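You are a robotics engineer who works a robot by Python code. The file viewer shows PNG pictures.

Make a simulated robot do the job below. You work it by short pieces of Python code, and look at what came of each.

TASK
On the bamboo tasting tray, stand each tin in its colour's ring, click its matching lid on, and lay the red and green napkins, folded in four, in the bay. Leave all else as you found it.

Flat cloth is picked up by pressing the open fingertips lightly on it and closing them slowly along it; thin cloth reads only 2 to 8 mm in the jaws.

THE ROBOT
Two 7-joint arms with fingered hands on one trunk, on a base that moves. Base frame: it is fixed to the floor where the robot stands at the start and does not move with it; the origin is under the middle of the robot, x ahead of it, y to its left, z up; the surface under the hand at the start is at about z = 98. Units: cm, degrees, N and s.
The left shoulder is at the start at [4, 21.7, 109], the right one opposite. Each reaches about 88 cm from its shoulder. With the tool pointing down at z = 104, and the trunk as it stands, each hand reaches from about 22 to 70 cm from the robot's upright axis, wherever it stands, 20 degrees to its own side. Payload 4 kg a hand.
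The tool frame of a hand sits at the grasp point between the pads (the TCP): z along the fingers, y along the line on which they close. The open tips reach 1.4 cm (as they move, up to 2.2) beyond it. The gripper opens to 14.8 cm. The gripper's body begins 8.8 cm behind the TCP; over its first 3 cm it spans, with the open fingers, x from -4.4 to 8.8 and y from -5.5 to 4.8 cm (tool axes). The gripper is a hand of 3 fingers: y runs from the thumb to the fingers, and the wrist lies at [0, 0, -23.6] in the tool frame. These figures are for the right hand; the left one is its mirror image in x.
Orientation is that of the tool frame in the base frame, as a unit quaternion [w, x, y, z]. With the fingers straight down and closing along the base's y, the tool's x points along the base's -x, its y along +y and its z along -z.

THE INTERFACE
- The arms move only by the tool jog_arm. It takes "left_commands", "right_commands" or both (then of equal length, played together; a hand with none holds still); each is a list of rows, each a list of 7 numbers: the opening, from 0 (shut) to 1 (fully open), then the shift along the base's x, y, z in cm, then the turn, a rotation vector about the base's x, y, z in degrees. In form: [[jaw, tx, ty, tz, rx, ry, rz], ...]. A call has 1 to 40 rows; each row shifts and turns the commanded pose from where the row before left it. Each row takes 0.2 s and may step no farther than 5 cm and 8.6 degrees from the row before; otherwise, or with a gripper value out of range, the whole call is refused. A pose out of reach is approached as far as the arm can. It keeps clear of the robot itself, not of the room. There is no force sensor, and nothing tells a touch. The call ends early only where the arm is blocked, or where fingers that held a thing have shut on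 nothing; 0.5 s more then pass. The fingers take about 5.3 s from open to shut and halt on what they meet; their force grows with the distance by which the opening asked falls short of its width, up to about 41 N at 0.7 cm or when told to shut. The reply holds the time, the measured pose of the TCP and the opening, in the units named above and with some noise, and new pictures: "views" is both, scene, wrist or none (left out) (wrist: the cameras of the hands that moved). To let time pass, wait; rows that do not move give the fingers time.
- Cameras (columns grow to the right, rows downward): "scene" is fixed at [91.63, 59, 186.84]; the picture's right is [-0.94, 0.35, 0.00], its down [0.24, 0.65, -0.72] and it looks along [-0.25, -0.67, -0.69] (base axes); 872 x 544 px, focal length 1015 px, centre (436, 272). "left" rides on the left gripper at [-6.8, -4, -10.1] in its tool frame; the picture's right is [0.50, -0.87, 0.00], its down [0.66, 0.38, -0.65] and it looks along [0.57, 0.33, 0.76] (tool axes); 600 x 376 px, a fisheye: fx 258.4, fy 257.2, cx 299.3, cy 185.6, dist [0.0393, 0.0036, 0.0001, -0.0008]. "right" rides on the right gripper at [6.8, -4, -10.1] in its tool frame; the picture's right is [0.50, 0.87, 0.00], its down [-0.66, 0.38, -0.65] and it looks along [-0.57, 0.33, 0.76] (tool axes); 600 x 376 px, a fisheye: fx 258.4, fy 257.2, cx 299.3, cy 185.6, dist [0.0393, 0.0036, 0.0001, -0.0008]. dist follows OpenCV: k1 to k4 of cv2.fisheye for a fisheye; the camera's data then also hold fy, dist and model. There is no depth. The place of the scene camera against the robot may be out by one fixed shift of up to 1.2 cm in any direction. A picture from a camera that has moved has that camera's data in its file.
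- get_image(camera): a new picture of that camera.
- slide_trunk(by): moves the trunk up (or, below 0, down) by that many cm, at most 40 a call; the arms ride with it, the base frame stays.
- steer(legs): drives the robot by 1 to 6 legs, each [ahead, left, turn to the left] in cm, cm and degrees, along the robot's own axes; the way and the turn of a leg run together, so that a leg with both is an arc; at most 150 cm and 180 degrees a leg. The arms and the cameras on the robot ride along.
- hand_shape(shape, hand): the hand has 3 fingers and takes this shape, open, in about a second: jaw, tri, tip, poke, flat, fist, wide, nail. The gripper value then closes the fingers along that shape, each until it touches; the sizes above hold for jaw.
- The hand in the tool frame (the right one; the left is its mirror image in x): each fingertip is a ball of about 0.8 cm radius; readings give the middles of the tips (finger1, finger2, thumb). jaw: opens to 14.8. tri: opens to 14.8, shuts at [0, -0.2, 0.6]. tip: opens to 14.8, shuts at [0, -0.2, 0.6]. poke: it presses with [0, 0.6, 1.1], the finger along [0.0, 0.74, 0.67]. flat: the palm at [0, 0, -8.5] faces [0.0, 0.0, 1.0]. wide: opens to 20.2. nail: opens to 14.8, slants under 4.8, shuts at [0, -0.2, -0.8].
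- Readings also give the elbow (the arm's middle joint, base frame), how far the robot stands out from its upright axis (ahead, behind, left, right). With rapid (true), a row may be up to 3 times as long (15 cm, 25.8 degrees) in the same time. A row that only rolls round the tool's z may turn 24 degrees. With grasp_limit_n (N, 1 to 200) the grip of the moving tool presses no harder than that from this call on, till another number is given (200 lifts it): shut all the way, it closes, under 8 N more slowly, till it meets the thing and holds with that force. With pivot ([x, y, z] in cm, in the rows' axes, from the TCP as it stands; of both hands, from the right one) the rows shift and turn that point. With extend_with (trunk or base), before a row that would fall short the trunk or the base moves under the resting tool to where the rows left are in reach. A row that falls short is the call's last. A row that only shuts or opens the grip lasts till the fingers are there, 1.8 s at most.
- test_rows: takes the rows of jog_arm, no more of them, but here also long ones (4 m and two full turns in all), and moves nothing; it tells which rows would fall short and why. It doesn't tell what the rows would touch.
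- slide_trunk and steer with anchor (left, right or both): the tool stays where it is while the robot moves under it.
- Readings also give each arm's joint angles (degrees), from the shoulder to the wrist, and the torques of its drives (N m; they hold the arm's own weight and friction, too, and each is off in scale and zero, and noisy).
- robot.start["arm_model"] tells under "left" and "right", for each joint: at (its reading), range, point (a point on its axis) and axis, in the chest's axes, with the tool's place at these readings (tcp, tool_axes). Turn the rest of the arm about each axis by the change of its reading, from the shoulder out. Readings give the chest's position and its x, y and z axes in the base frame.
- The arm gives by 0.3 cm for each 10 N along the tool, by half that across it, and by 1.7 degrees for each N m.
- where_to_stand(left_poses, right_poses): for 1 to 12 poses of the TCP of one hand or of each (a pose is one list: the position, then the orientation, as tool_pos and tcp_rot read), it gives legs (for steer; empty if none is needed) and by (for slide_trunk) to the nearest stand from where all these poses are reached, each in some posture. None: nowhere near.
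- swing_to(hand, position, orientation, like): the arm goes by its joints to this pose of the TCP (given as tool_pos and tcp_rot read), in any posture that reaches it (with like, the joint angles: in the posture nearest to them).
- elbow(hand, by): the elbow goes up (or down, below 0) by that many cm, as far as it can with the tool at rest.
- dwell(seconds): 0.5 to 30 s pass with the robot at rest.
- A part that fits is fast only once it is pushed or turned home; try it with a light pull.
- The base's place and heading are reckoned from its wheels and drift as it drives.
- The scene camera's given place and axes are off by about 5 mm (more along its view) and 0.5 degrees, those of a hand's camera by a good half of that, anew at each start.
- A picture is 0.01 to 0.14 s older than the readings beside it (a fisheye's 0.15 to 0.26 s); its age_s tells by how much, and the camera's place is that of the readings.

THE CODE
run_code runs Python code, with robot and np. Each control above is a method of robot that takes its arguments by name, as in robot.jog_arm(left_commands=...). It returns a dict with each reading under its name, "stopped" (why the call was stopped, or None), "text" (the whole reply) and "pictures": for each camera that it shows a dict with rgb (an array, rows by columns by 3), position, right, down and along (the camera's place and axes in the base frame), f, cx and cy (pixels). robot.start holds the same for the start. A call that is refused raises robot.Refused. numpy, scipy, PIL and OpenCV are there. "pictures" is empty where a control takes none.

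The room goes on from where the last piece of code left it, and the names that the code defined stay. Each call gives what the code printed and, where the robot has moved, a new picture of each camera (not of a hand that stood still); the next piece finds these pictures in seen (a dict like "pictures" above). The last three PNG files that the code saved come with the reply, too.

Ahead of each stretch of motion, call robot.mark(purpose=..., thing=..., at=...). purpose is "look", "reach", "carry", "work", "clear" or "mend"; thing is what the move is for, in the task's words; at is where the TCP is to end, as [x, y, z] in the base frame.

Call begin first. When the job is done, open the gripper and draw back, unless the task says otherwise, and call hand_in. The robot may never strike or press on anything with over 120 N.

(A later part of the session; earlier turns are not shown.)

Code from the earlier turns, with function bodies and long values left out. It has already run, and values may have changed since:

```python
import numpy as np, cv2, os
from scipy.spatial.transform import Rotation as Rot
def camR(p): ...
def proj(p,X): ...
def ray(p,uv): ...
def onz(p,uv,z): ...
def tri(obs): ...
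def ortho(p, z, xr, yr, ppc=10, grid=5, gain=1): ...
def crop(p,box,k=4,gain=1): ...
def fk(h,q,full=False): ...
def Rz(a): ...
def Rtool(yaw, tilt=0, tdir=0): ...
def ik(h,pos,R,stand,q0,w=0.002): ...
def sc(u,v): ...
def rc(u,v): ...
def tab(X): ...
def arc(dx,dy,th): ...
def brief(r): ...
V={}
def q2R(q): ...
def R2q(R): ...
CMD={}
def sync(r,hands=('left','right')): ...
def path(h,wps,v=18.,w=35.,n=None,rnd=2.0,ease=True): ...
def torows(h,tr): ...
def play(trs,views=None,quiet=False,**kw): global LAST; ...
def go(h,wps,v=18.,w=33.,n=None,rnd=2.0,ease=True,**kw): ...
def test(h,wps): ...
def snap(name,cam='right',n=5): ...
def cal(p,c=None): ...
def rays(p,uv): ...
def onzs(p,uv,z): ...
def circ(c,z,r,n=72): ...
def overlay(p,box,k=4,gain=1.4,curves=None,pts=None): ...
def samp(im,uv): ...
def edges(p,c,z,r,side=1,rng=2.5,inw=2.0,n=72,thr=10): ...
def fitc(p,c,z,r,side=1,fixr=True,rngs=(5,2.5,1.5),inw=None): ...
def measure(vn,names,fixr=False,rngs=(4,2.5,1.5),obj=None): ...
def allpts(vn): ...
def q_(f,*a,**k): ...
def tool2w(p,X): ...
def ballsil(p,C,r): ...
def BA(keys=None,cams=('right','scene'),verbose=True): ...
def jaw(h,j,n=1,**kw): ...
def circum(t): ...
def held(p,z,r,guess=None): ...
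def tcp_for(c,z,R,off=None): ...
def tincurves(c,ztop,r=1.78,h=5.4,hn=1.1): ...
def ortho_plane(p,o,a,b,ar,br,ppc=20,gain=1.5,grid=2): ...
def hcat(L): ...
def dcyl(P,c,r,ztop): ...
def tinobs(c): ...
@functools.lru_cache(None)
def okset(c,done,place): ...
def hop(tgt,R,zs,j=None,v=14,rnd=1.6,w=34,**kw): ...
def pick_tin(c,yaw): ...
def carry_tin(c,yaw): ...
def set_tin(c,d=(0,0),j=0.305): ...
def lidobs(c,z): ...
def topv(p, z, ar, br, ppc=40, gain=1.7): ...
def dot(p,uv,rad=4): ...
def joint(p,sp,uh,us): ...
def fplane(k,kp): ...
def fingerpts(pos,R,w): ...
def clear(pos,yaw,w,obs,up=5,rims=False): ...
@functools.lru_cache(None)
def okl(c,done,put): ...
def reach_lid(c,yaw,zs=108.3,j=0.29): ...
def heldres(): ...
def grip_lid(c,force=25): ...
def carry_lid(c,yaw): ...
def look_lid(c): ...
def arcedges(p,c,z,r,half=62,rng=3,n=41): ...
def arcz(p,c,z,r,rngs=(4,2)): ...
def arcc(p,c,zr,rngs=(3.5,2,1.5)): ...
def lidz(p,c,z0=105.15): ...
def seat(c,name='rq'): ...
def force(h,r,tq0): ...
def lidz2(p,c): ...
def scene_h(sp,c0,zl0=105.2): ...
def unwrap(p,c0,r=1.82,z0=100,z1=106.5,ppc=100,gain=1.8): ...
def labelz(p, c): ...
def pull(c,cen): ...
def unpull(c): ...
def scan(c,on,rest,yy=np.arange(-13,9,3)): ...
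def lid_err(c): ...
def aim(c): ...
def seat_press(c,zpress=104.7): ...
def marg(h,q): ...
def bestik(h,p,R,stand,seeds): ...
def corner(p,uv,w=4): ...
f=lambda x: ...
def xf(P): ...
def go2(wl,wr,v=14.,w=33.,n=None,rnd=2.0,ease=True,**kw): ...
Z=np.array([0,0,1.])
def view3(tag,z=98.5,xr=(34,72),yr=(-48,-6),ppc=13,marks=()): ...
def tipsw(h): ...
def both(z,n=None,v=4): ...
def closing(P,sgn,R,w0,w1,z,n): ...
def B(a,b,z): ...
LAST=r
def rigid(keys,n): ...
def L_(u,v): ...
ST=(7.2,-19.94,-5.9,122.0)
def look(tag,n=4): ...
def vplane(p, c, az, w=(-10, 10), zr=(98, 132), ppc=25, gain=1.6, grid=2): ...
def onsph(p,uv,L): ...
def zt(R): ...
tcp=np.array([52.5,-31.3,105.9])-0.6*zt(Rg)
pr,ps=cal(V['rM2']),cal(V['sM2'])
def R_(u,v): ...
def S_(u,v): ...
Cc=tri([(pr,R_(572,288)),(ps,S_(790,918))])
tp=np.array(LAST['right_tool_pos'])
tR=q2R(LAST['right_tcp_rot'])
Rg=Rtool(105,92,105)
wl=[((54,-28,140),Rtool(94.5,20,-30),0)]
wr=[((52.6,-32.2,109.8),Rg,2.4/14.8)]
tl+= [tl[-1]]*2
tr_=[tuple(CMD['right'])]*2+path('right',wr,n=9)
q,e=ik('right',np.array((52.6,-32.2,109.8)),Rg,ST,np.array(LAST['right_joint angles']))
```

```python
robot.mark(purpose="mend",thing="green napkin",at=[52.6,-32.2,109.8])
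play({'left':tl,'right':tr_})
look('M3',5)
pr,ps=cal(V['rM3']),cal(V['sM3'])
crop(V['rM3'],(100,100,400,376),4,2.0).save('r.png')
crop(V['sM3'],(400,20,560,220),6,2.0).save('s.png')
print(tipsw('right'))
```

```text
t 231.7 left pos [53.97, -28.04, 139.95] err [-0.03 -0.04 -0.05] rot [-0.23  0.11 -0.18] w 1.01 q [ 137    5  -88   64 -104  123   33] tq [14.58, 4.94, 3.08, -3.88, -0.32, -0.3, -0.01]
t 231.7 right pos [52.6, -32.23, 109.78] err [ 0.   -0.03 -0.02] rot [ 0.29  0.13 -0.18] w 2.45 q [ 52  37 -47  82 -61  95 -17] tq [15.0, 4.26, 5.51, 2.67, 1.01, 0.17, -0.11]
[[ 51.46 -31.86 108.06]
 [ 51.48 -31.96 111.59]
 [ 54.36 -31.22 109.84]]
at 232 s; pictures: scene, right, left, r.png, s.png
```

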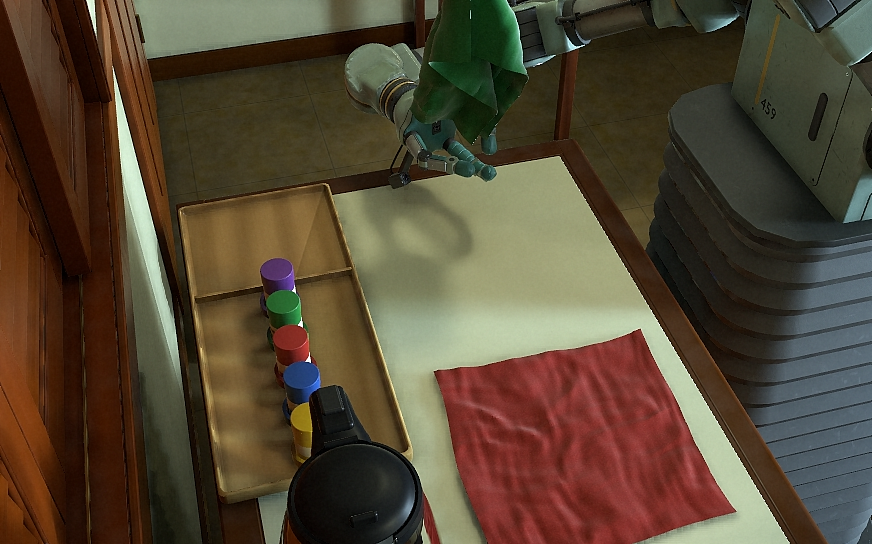

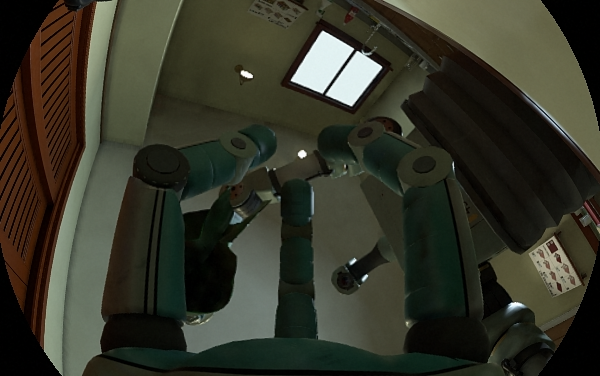

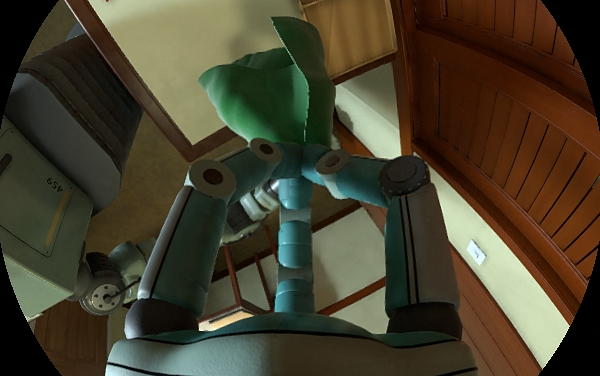

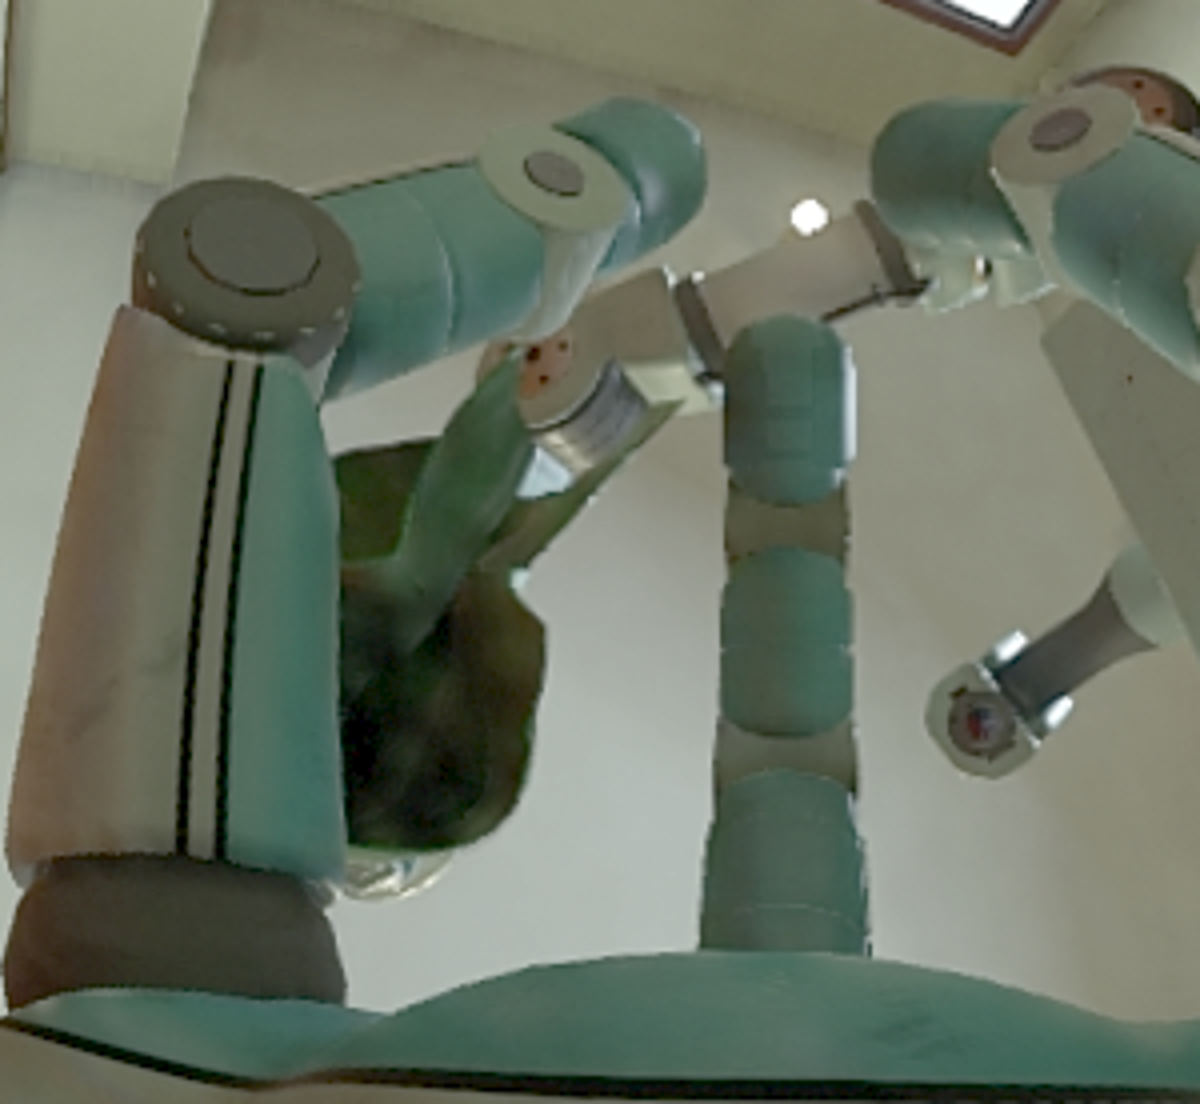

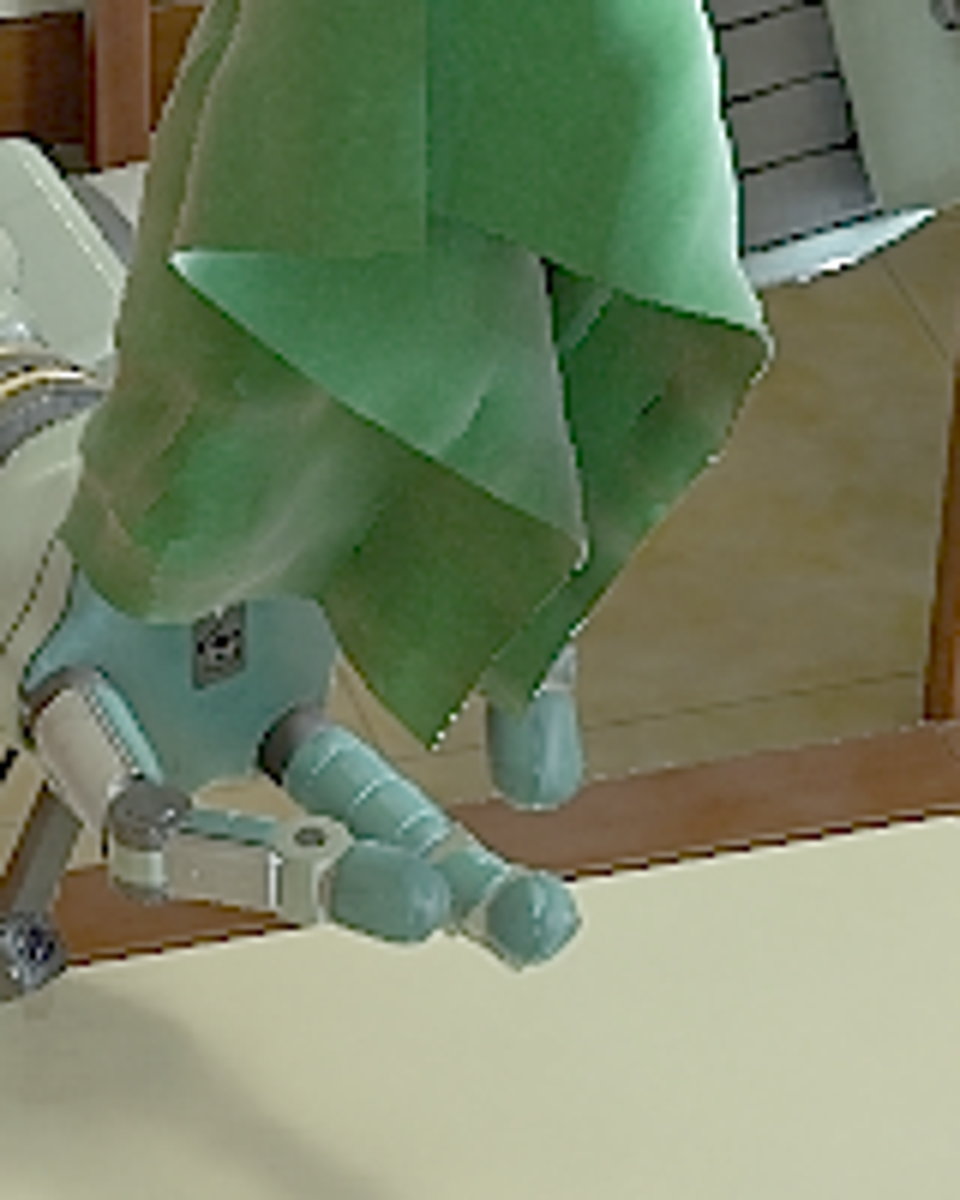

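```python
def R_(u,v): return np.array([100+u/4-0.5,100+v/4-0.5])
def S_(u,v): return np.array([400+u/6-0.5,20+v/6-0.5])
Cc=tri([(pr,R_(688,397)),(ps,S_(527,712))]);Dc=tri([(pr,R_(515,345)),(ps,S_(432,750))]);print(Cc,Dc)
for uv in [(480,568),(510,585),(545,625),(530,770),(440,850),(350,845),(405,655),(500,530),(530,440),(400,550)]:
    print(uv,[onz(pr,R_(*uv),z).round(1) for z in (115,116,117,118)])
print('D fold',[tri([(pr,R_(*uv)),(ps,S_(585,562))]) for uv in [(405,655),(530,440),(480,568)]])
print('hem notch',tri([(pr,R_(400,555)),(ps,S_(318,600))]))
```

```text
(array([ 52.  , -31.32, 113.44]), [np.float64(0.03473806272374837), np.float64(0.03473806272376596)]) (array([ 54.52, -30.32, 114.  ]), [np.float64(0.08156967697851385), np.float64(0.08156967697852403)])
(480, 568) [array([ 54.9, -33.8, 115. ]), array([ 54.5, -33.2, 116. ]), array([ 54.2, -32.6, 117. ]), array([ 53.9, -32.1, 118. ])]
(510, 585) [array([ 54.4, -34. , 115. ]), array([ 54.1, -33.4, 116. ]), array([ 53.7, -32.9, 117. ]), array([ 53.4, -32.3, 118. ])]
(545, 625) [array([ 54. , -34.6, 115. ]), array([ 53.6, -34.1, 116. ]), array([ 53.2, -33.5, 117. ]), array([ 52.8, -33. , 118. ])]
(530, 770) [array([ 54.3, -36.7, 115. ]), array([ 54. , -36.4, 116. ]), array([ 53.6, -36. , 117. ]), array([ 53.3, -35.7, 118. ])]
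(440, 850) [array([ 55.6, -37.8, 115. ]), array([ 55.3, -37.5, 116. ]), array([ 55.1, -37.3, 117. ]), array([ 54.8, -37. , 118. ])]
(350, 845) [array([ 56.6, -37.8, 115. ]), array([ 56.5, -37.5, 116. ]), array([ 56.3, -37.3, 117. ]), array([ 56.1, -37. , 118. ])]
(405, 655) [array([ 55.9, -35.2, 115. ]), array([ 55.7, -34.8, 116. ]), array([ 55.5, -34.3, 117. ]), array([ 55.3, -33.8, 118. ])]
(500, 530) [array([ 54.5, -33.1, 115. ]), array([ 54.2, -32.5, 116. ]), array([ 53.9, -31.9, 117. ]), array([ 53.5, -31.2, 118. ])]
(530, 440) [array([ 54. , -31.4, 115. ]), array([ 53.6, -30.6, 116. ]), array([ 53.2, -29.9, 117. ]), array([ 52.9, -29.1, 118. ])]
(400, 550) [array([ 56. , -33.7, 115. ]), array([ 55.8, -33.1, 116. ]), array([ 55.6, -32.5, 117. ]), array([ 55.3, -31.9, 118. ])]
D fold [(array([ 53.21, -31.31, 119.07]), [np.float64(2.447543121945445), np.float64(2.4475431219454418)]), (array([ 52.39, -28.14, 119.25]), [np.float64(0.009659656423612903), np.float64(0.009659656423610977)]), (array([ 52.63, -30.04, 119.21]), [np.float64(1.348690170385159), np.float64(1.3486901703851453)])]
hem notch (array([ 55.79, -33.21, 115.89]), [np.float64(0.029318575587564472), np.float64(0.029318575587567796)])
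at 232 s; pictures: none, as the robot has not moved
```

```python
R0_=Rtool(100,95,100); Rg=Rot.from_rotvec(R0_[:,2]*np.radians(15)).as_matrix()@R0_
print('thumb dir',-Rg[:,1])
T=np.array([52.15,-31.4,114.7]); tcp=T-0.6*zt(Rg)
assert (-Rg[:,1])[2]<0
go('right',[(tcp-2.5*Z+[-0.2,0,0],Rg,2.0/14.8),(tcp,Rg,2.0/14.8)],v=6,w=25,rnd=1.5)
look('M4',5)
pr,ps=cal(V['rM4']),cal(V['sM4'])
crop(V['rM4'],(200,100,380,280),6,2.2).save('r.png')
crop(V['sM4'],(420,70,540,180),9,2.0).save('s.png')
print(tipsw('right'))
```

```text
thumb dir [ 0.95  0.19 -0.26]
t 233.7 right pos [52.25, -32.05, 114.64] err [-0.   -0.06 -0.01] rot [-0.02 -0.03  0.06] w 1.96 q [ 52  40 -44  91 -54  83   8] tq [14.8, 4.82, 6.01, 2.25, 1.04, 0.04, -0.05]
[[ 50.86 -31.58 113.35]
 [ 51.76 -31.74 116.52]
 [ 53.88 -31.16 114.26]]
at 235 s; pictures: scene, right, r.png, s.png
```

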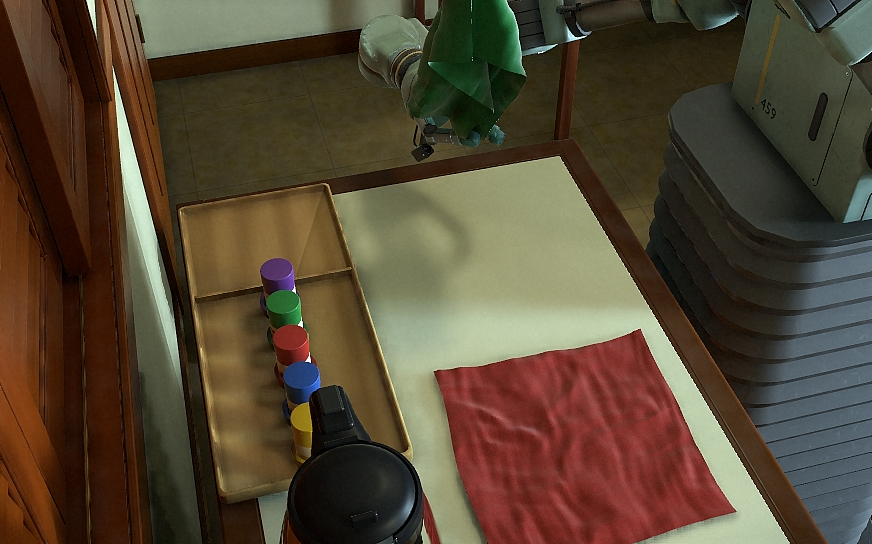

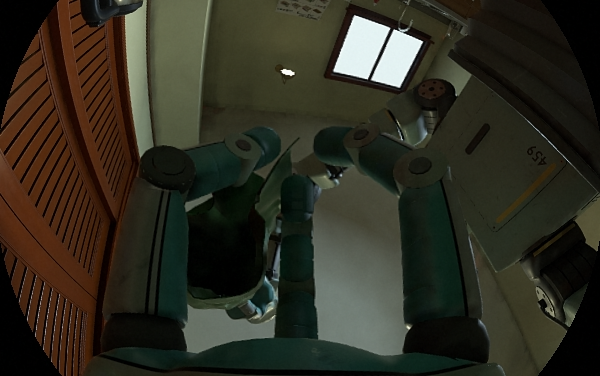

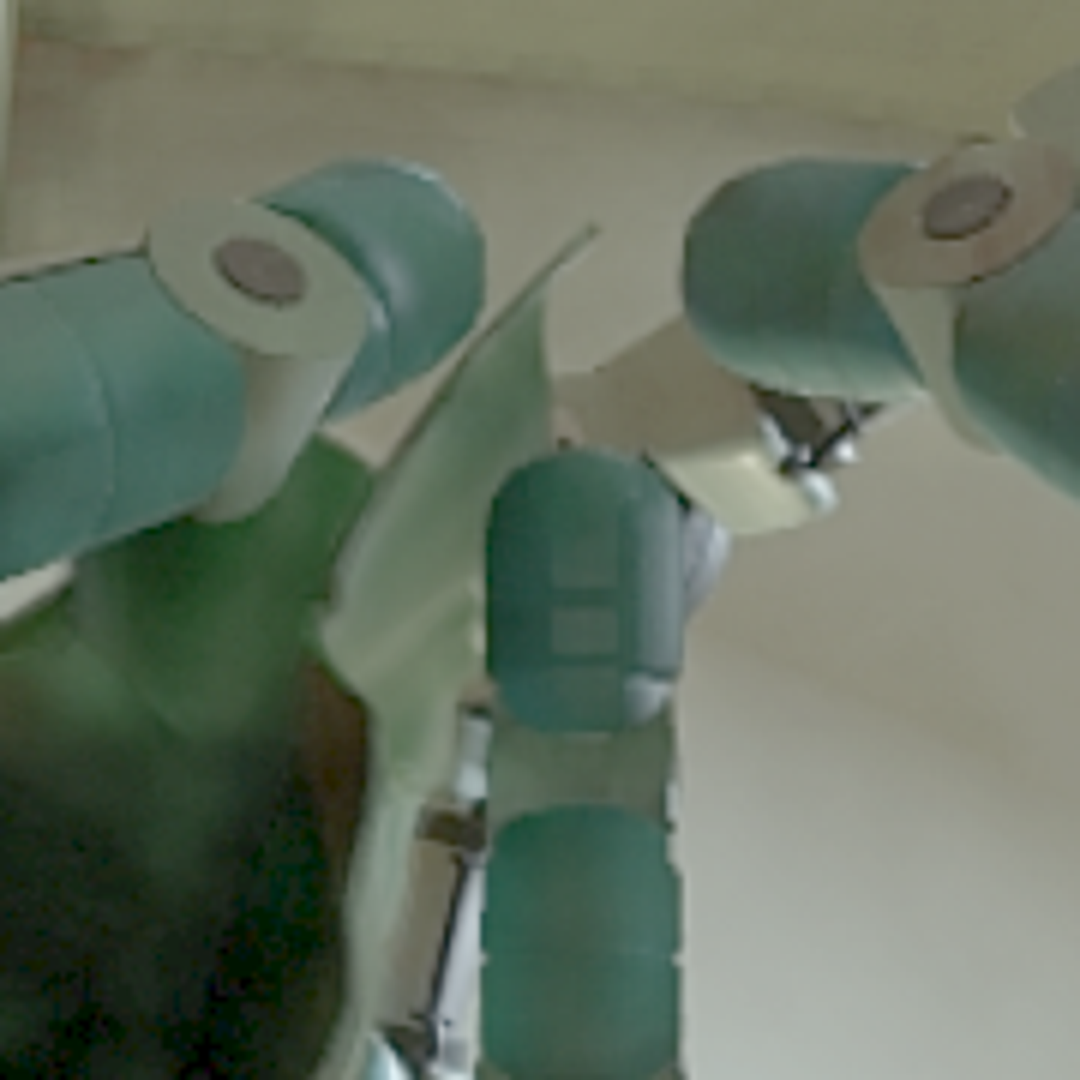

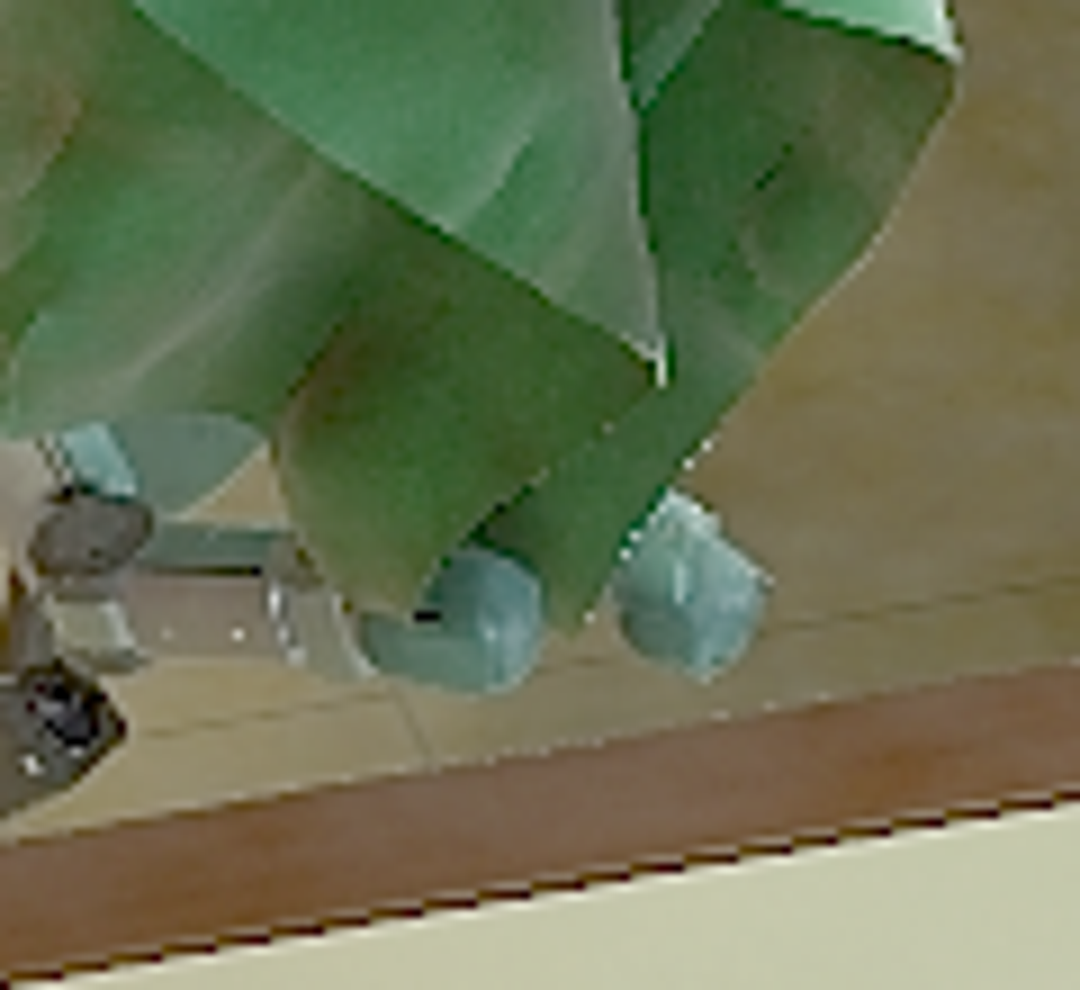

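```python
Cc=tri([(pr,np.array([200+597/6-.5,100+228/6-.5])),(ps,np.array([420+565/9-.5,70+645/9-.5]))]);print(Cc)
tp=np.array(LAST['right_tool_pos']);tR=q2R(LAST['right_tcp_rot'])
print('tool frame',tR.T@(Cc[0]-tp), 'ball centre',tipsw('right').mean(0))
```

```text
(array([ 52.49, -31.74, 112.97]), [np.float64(0.07899392045421011), np.float64(0.07899392045418606)])
tool frame [ 1.55 -0.72  0.12] ball centre [ 52.16 -31.49 114.71]
at 235 s; pictures: none, as the robot has not moved
```

```python
p=CMD['right'][0]
play({'right':[(p+np.array([0.15,-0.1,0.2])*k/4,Rg,(2.0*(1-k/4))/14.8) for k in range(1,5)]+[(p+[0.15,-0.1,0.2],Rg,0)]},grasp_limit_n=200)
look('M5',4)
crop(V['rM5'],(200,100,380,280),5,2.2).save('r.png')
crop(V['sM5'],(420,70,540,180),8,2.0).save('s.png')
print(LAST['text'])
```

```text
t 236.2 right pos [52.4, -32.05, 114.83] err [-0.    0.04 -0.02] rot [ 0.11 -0.13  0.04] w 1.26 q [ 53  40 -44  91 -54  84   8] tq [15.35, 5.28, 5.62, 2.24, 0.99, 0.22, -0.1]
time: 236.2
left_tool_pos: [53.99, -28.03, 139.94]
left_tcp_rot: [-0.036, 0.722, -0.669, 0.17]
left_width: 1.01
left_shape: jaw
left_fingertips: [[-0.45, -0.11, 0.27], [0.31, 0.34, 0.33], [0.08, -0.9, 0.18]]
left_joint angles: [137.4, 5.3, -87.7, 64.0, -104.2, 122.7, 32.6]
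left_joint torques: [15.22, 4.93, 3.01, -3.73, -0.33, -0.33, 0.01]
left_elbow: [37.8, -0.5, 149.2]
right_tool_pos: [52.4, -32.05, 114.83]
right_tcp_rot: [0.397, -0.457, 0.497, 0.622]
right_width: 1.26
right_shape: jaw
right_fingertips: [[0.4, 0.23, 0.0], [-0.54, 0.48, 0.2], [0.04, -0.78, 0.29]]
right_joint angles: [52.7, 39.9, -44.2, 90.7, -54.1, 83.5, 7.8]
right_joint torques: [15.35, 5.28, 5.62, 2.24, 0.99, 0.22, -0.1]
right_elbow: [31.2, -65.7, 106.0]
right joints allow a turn about the tool's z of: [230.0, -190.0]
trunk travel left (down, up): [-39.1, 11.4]
robot x, y, heading: [7.2, -19.94, -5.9]
stands out: [58.0, 28.0, 29.0, 52.0]
chest position: [7.54, -19.85, 122.01]
chest axes: [[0.9951, -0.0991, -0.0044], [0.0991, 0.9951, 0.0012], [0.0043, -0.0017, 1.0]]
at 238 s; pictures: scene, right, r.png, s.png
```

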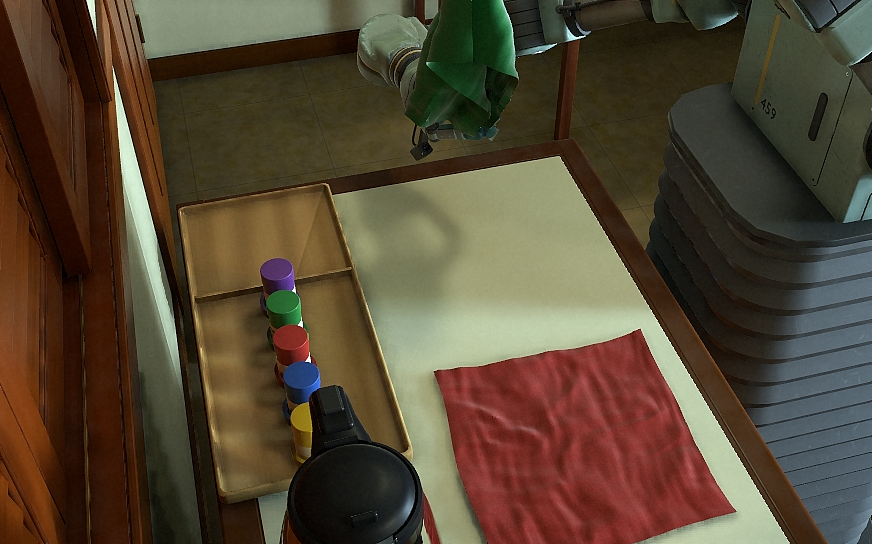

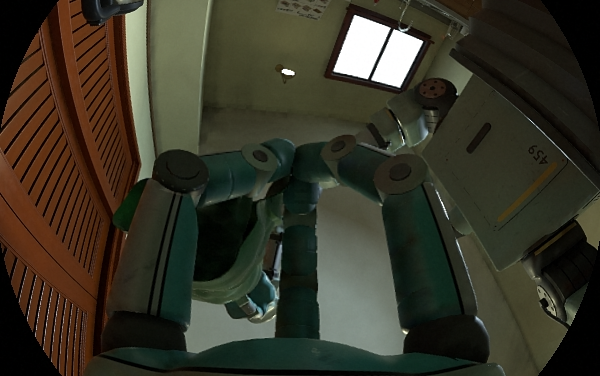

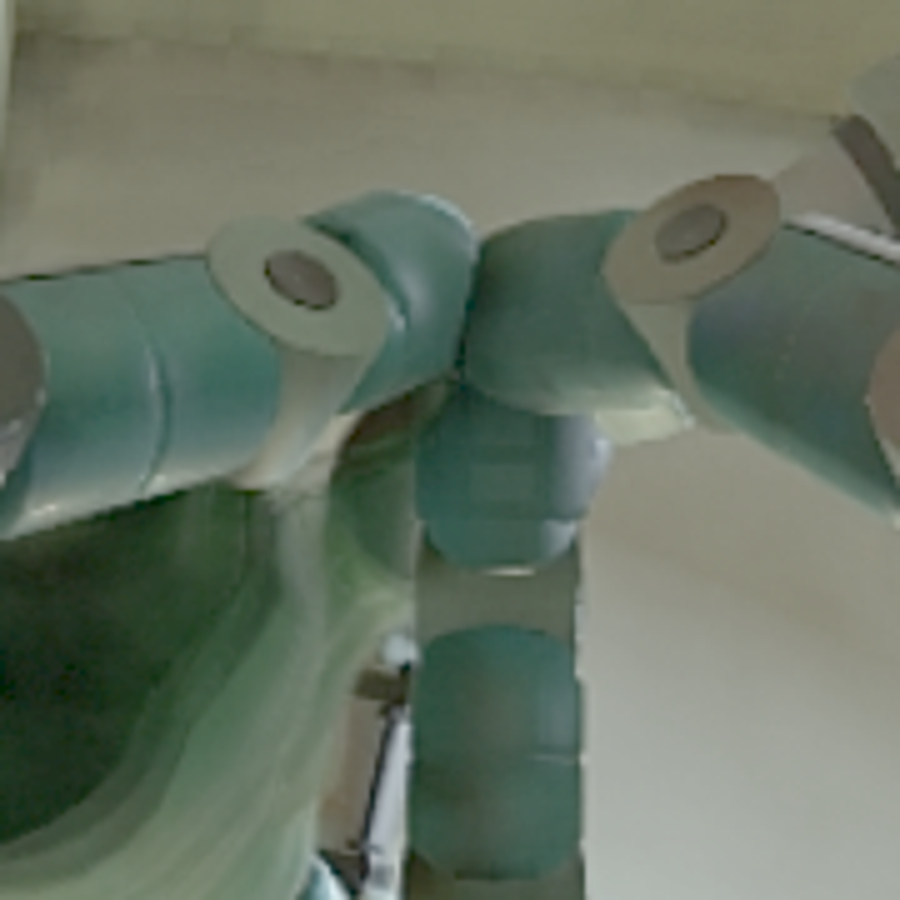

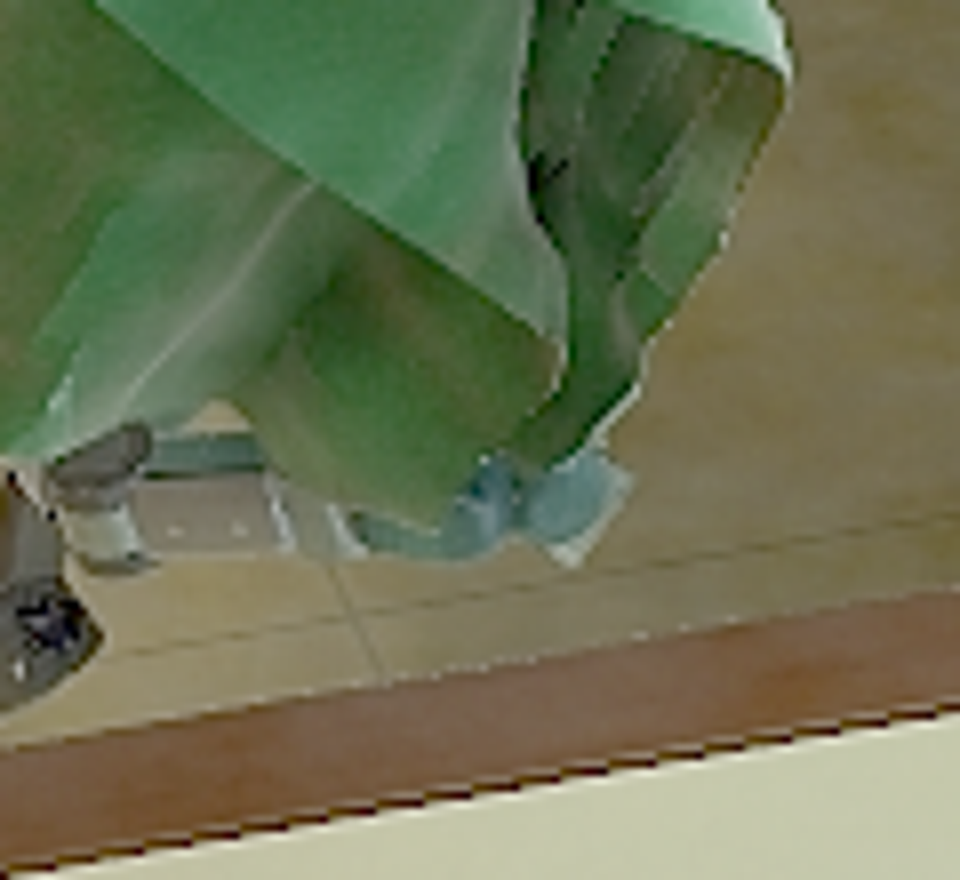

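```python
from scipy.interpolate import CubicSpline, PchipInterpolator
def spl(h,keys,kind='c'):
    """keys: (row index, pos, R, jaw); smooth, at rest at both ends"""
    p,R0,j=CMD[h]; T=[0];X=[np.r_[p,0,0,0,j]];R=R0
    for k in keys:
        k=list(k)+[None]*(4-len(k))
        p=p if k[1] is None else np.array(k[1],float); R=R if k[2] is None else k[2]; j=j if k[3] is None else k[3]
        T.append(k[0]);X.append(np.r_[p,Rot.from_matrix(R@R0.T).as_rotvec(degrees=True),j])
    T=np.array(T,float);X=np.array(X);t=np.arange(1,int(T[-1])+1)
    if kind=='c': Y=CubicSpline(T,X,bc_type='clamped')(t)
    else: Y=PchipInterpolator(np.r_[-1,T,T[-1]+1],np.vstack([X[0],X,X[-1]]))(t)
    Y[:,6]=PchipInterpolator(T,X[:,6])(t)
    return [(y[:3],Rot.from_rotvec(y[3:6],degrees=True).as_matrix()@R0,float(np.clip(y[6],0,1))) for y in Y]
def chk(tl,tr_,t=True):
    d=[np.linalg.norm(a[0]+0.3*a[1][:,2]-b[0]-0.3*b[1][:,2]) for a,b in zip(tl,tr_)];print('gap',np.round(d,1))
    for h,x in (('left',tl),('right',tr_)):
        r=np.array(torows(h,x));print(h,'max step',np.linalg.norm(r[:,1:4],axis=1).max().round(2),np.linalg.norm(r[:,4:],axis=1).max().round(1),'min z',min(a[0][2] for a in x).round(2))
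    if t: print(robot.test_rows(left_commands=torows('left',tl),right_commands=torows('right',tr_))['text'])
tl=spl('left',[(9,(54,-22,135),Rtool(98,17,-30)),(18,(52,-14,128),Rtool(115,10,-30)),(30,(50,-10.5,124),Rtool(143,0,-30))])
tr_=spl('right',[(9,(52,-37,118.5),Rtool(100,68,100)),(18,(58,-35.5,123),Rtool(100,35,85)),(30,(70.5,-23.6,124),Rtool(100,20,20))])
chk(tl,tr_)
```

```text
gap [25.1 24.8 24.3 23.8 23.3 22.8 22.4 22.2 22.1 22.  22.1 22.2 22.3 22.5 22.6 22.7 22.7 22.7 22.6 22.5 22.5 22.5 22.7 22.9 23.2 23.5 23.8 24.1 24.3 24.4]
left max step 1.31 3.3 min z 124.0
right max step 1.92 4.7 min z 114.91
every row is in reach
left fingertips at the last pose, as now bent (base frame): [[49.7, -10.2, 123.7], [50.1, -11.0, 123.6], [50.5, -9.8, 123.8]]
right fingertips at the last pose, as now bent (base frame): [[70.4, -24.0, 123.9], [70.0, -23.2, 123.7], [71.3, -23.4, 124.0]]
at 238 s; pictures: scene
```

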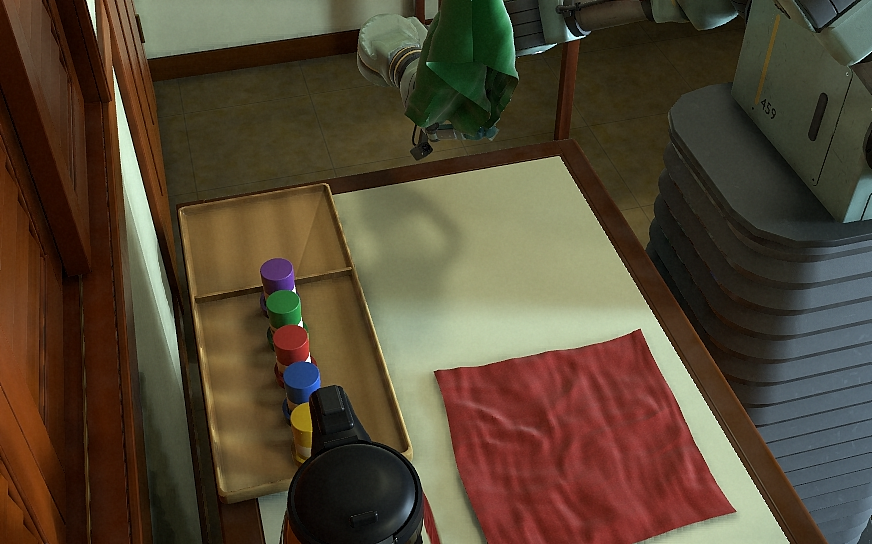

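```python
robot.mark(purpose="mend",thing="green napkin",at=[70.5,-23.6,124])
play({'left':tl,'right':tr_})
look('M6',4)
crop(V['sM6'],(220,0,620,340),3,1.7).save('s.png')
```

```text
t 243.7 left pos [50.17, -10.39, 124.21] err [0.17 0.11 0.21] rot [-0.33 -0.98 -2.77] w 0.0 q [ 123   32  -87  102 -105  129   83] tq [15.51, -1.42, 3.86, -2.74, -0.1, 0.04, 0.01]
t 243.7 right pos [69.35, -24.63, 124.08] err [-1.15 -1.03  0.08] rot [2.43 1.53 0.21] w 1.23 q [ 114    6  -85   56 -116  109    2] tq [18.77, 1.64, 4.87, -1.8, 0.06, -0.24, -0.07]
STOPPED stopped in row 28 (left hand): the held thing left the tool; the commanded pose is now the measured one
time: 243.7
left_tool_pos: [50.17, -10.39, 124.21]
left_tcp_rot: [0.0, 0.94, -0.34, 0.009]
left_width: 0.0
left_shape: jaw
left_fingertips: [[-0.67, 0.36, 0.82], [0.75, 0.38, 0.78], [0.03, -0.81, 0.7]]
left_joint angles: [123.1, 31.8, -87.0, 101.5, -105.4, 129.2, 83.4]
left_joint torques: [15.51, -1.42, 3.86, -2.74, -0.1, 0.04, 0.01]
left_elbow: [41.9, 15.4, 140.1]
right_tool_pos: [69.35, -24.63, 124.08]
right_tcp_rot: [-0.158, 0.753, -0.635, 0.063]
right_width: 1.23
right_shape: jaw
right_fingertips: [[0.52, 0.07, -0.02], [-0.4, 0.38, 0.24], [0.04, -0.78, 0.29]]
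right_joint angles: [113.5, 6.2, -85.3, 56.3, -115.8, 109.3, 2.0]
right_joint torques: [18.77, 1.64, 4.87, -1.8, 0.06, -0.24, -0.07]
right_elbow: [42.1, -45.9, 137.0]
left joints allow a turn about the tool's z of: [250.0, -100.0]
right joints allow a turn about the tool's z of: [190.0, -170.0]
trunk travel left (down, up): [-39.2, 11.4]
robot x, y, heading: [7.2, -19.94, -5.9]
stands out: [67.0, 28.0, 45.0, 30.0]
chest position: [7.64, -19.57, 122.04]
chest axes: [[0.9951, -0.0992, -0.005], [0.0992, 0.9951, -0.0011], [0.0051, 0.0006, 1.0]]
stopped in row 28 (left hand): the held thing left the tool; the commanded pose is now the measured one
Traceback (most recent call last):
  File "code99", line 3, in <module>
    play({'left':tl,'right':tr_})
    ~~~~^^^^^^^^^^^^^^^^^^^^^^^^^
  File "code10", line 48, in play
    if r['stopped']: print('STOPPED',r['stopped']); print(r['text']); raise RuntimeError('stopped')
                                                                      ^^^^^^^^^^^^^^^^^^^^^^^^^^^^^
RuntimeError: stopped
at 244 s; pictures: scene, right, left
```

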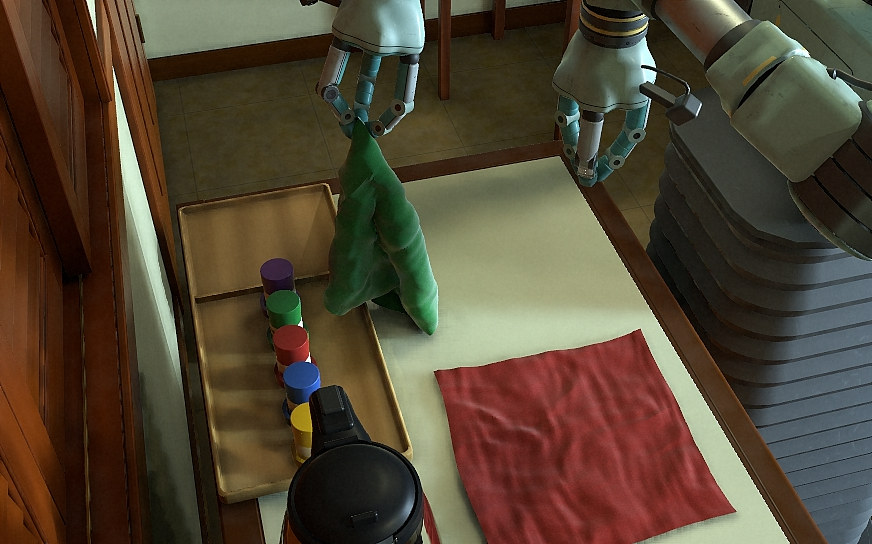

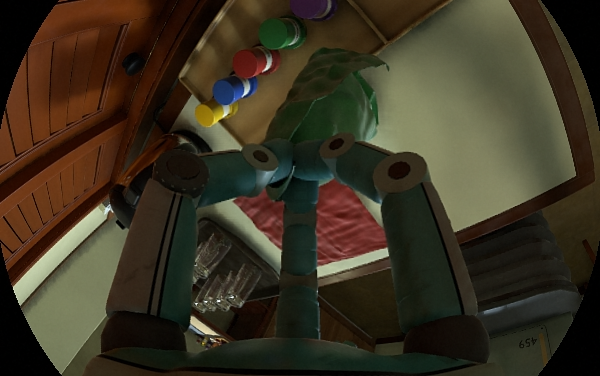

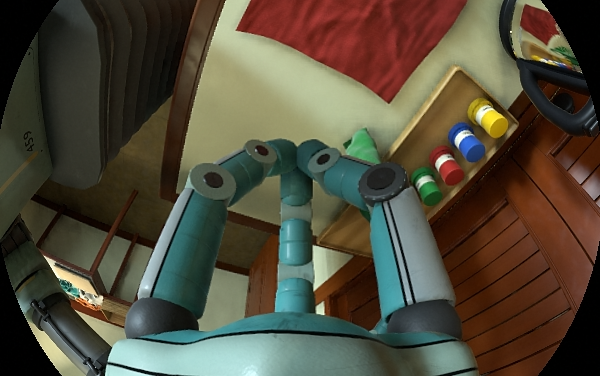

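```python
sync(LAST); CMD['left'][2]=0; CMD['right'][2]=0
look('M6',6)
crop(V['sM6'],(300,90,470,350),5,1.9).save('s.png')
crop(V['rM6'],(240,30,420,230),6,2.0).save('r.png')
crop(V['lM6'],(290,100,420,260),6,1.7).save('l.png')
```

```text
at 247 s; pictures: s.png, r.png, l.png
```

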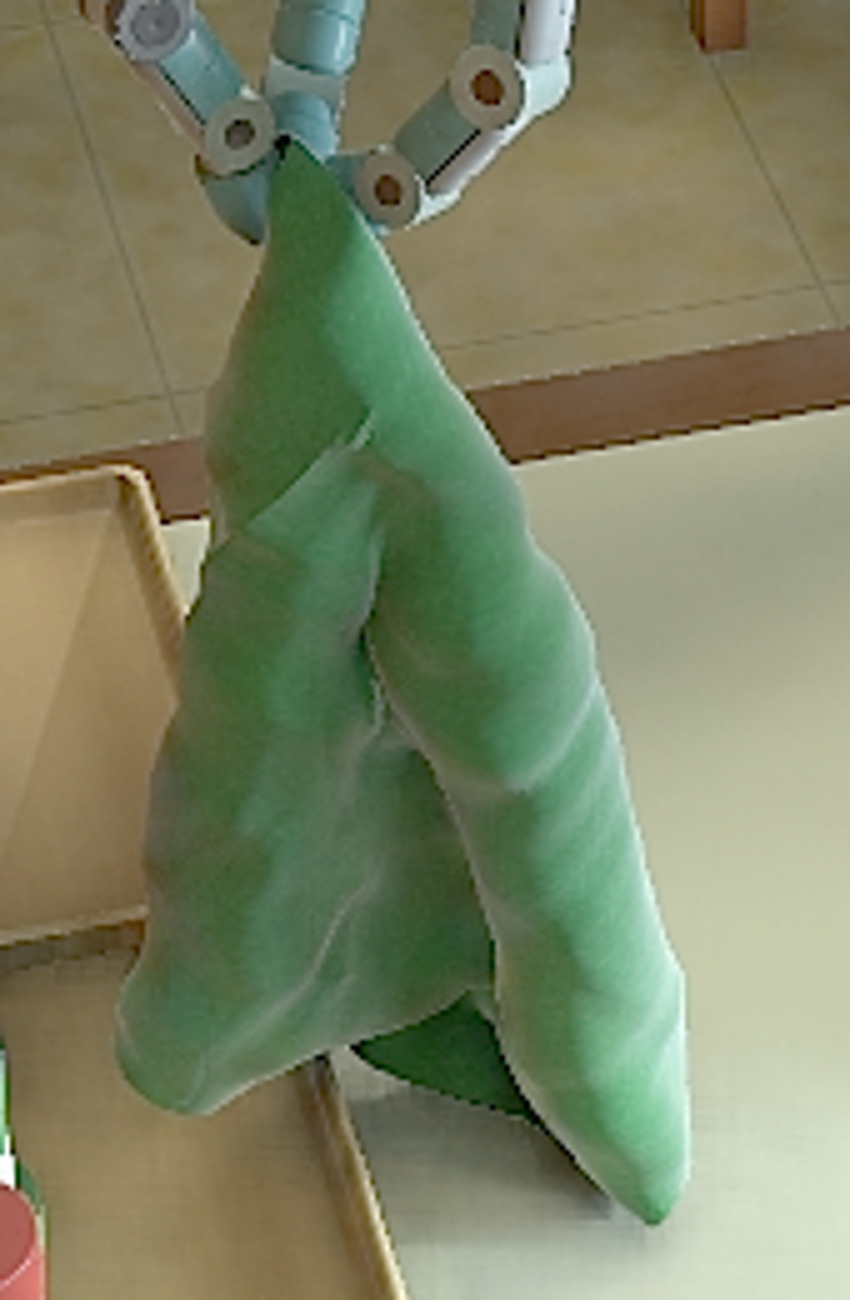

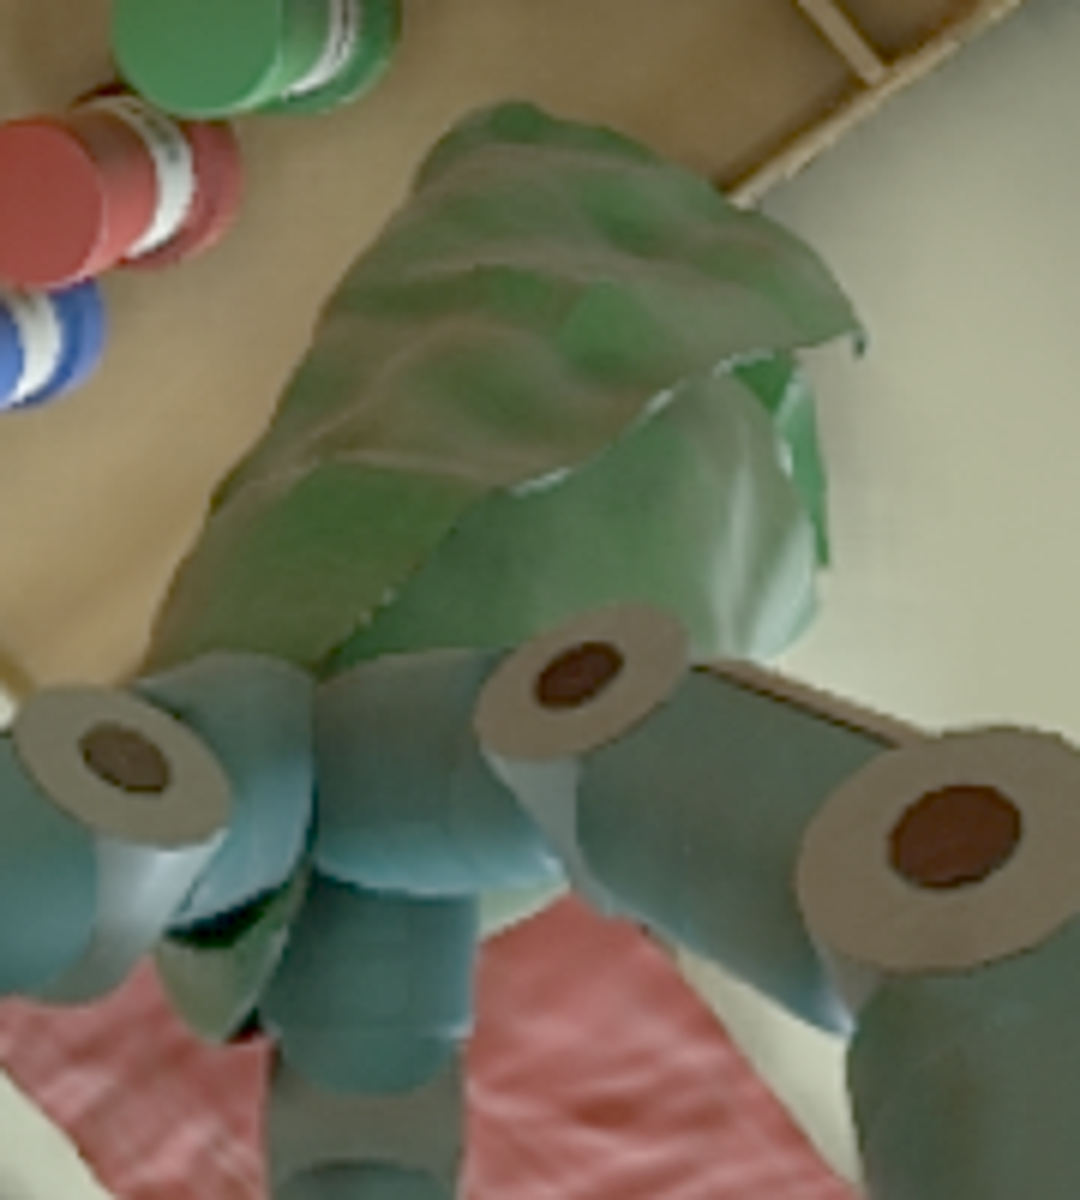

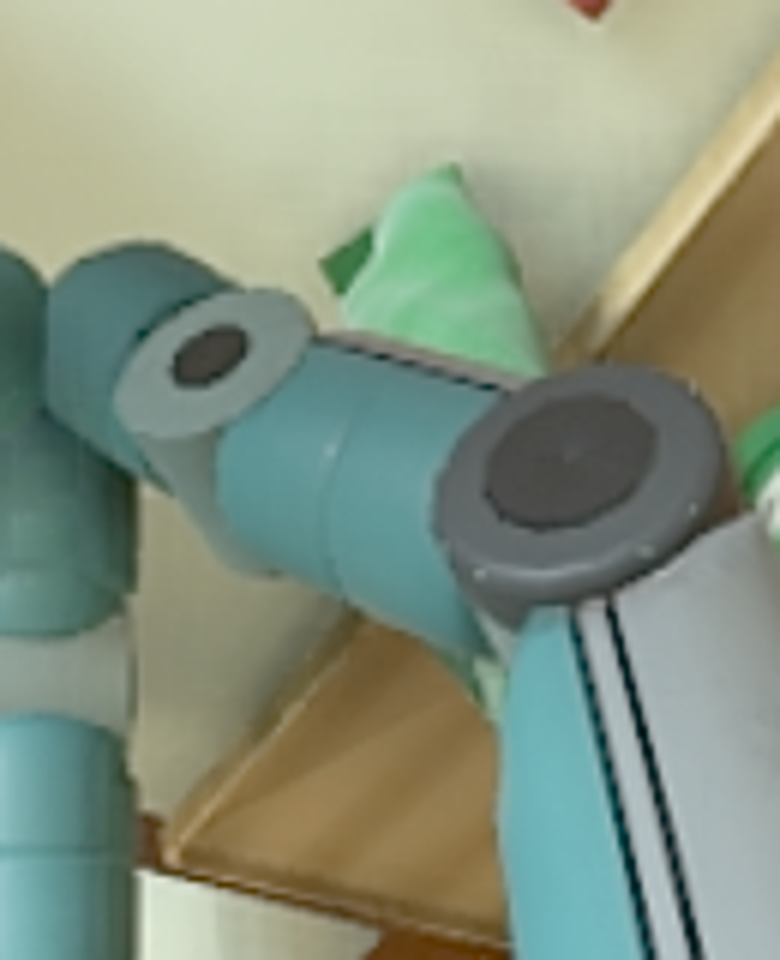

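```python
pr,ps,pl=cal(V['rM6']),cal(V['sM6']),cal(V['lM6'])
def R_(u,v): return np.array([240+u/6-0.5,30+v/6-0.5])
def S_(u,v): return np.array([300+u/5-0.5,90+v/5-0.5])
def L_(u,v): return np.array([290+u/6-0.5,100+v/6-0.5])
print(tri([(pl,L_(320,262)),(pr,R_(860,345))]),tri([(pl,L_(320,262)),(pr,R_(828,565))]))
print('tip',tri([(pl,L_(455,165)),(ps,S_(655,1225))]))
print('top',tri([(pr,R_(220,1040)),(ps,S_(290,138))]))
print('side',tri([(pr,R_(510,103)),(ps,S_(118,1020))]))
print([onz(pr,R_(860,345),z).round(1) for z in (98.5,101,103,105)])
print([onz(pl,L_(320,262),z).round(1) for z in (98.5,101,103,105)])
print([onz(ps,S_(350,1045),z).round(1) for z in (98.5,101,103,105)])
print(pr['position'],pl['position'])
view3('M6',98.6,(52,84),(-40,-8),16).save('o.png')
```

```text
(array([ 64.94, -24.48,  92.24]), [np.float64(0.17114460640767948), np.float64(0.1711446064076829)]) (array([ 62.31, -21.4 ,  98.35]), [np.float64(0.07057228581483817), np.float64(0.07057228581482901)])
tip (array([ 64.52, -17.48,  97.96]), [np.float64(0.034484594198226116), np.float64(0.034484594198233964)])
top (array([ 69.41, -24.02, 125.92]), [np.float64(0.40671189880910447), np.float64(0.40671189880908365)])
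side (array([ 75.06, -24.54, 101.87]), [np.float64(0.1458003172109766), np.float64(0.1458003172110164)])
[array([ 66. , -25.6,  98.5]), array([ 66.3, -26. , 101. ]), array([ 66.6, -26.4, 103. ]), array([ 66.9, -26.8, 105. ])]
[array([ 62.2, -21.4,  98.5]), array([ 61.2, -20.1, 101. ]), array([ 60.3, -19.1, 103. ]), array([ 59.5, -18. , 105. ])]
[array([ 69.5, -25.1,  98.5]), array([ 70.2, -22.7, 101. ]), array([ 70.7, -20.8, 103. ]), array([ 71.2, -18.9, 105. ])]
[ 70.97 -32.31 134.11] [ 47.28  -3.01 134.24]
at 247 s; pictures: o.png
```

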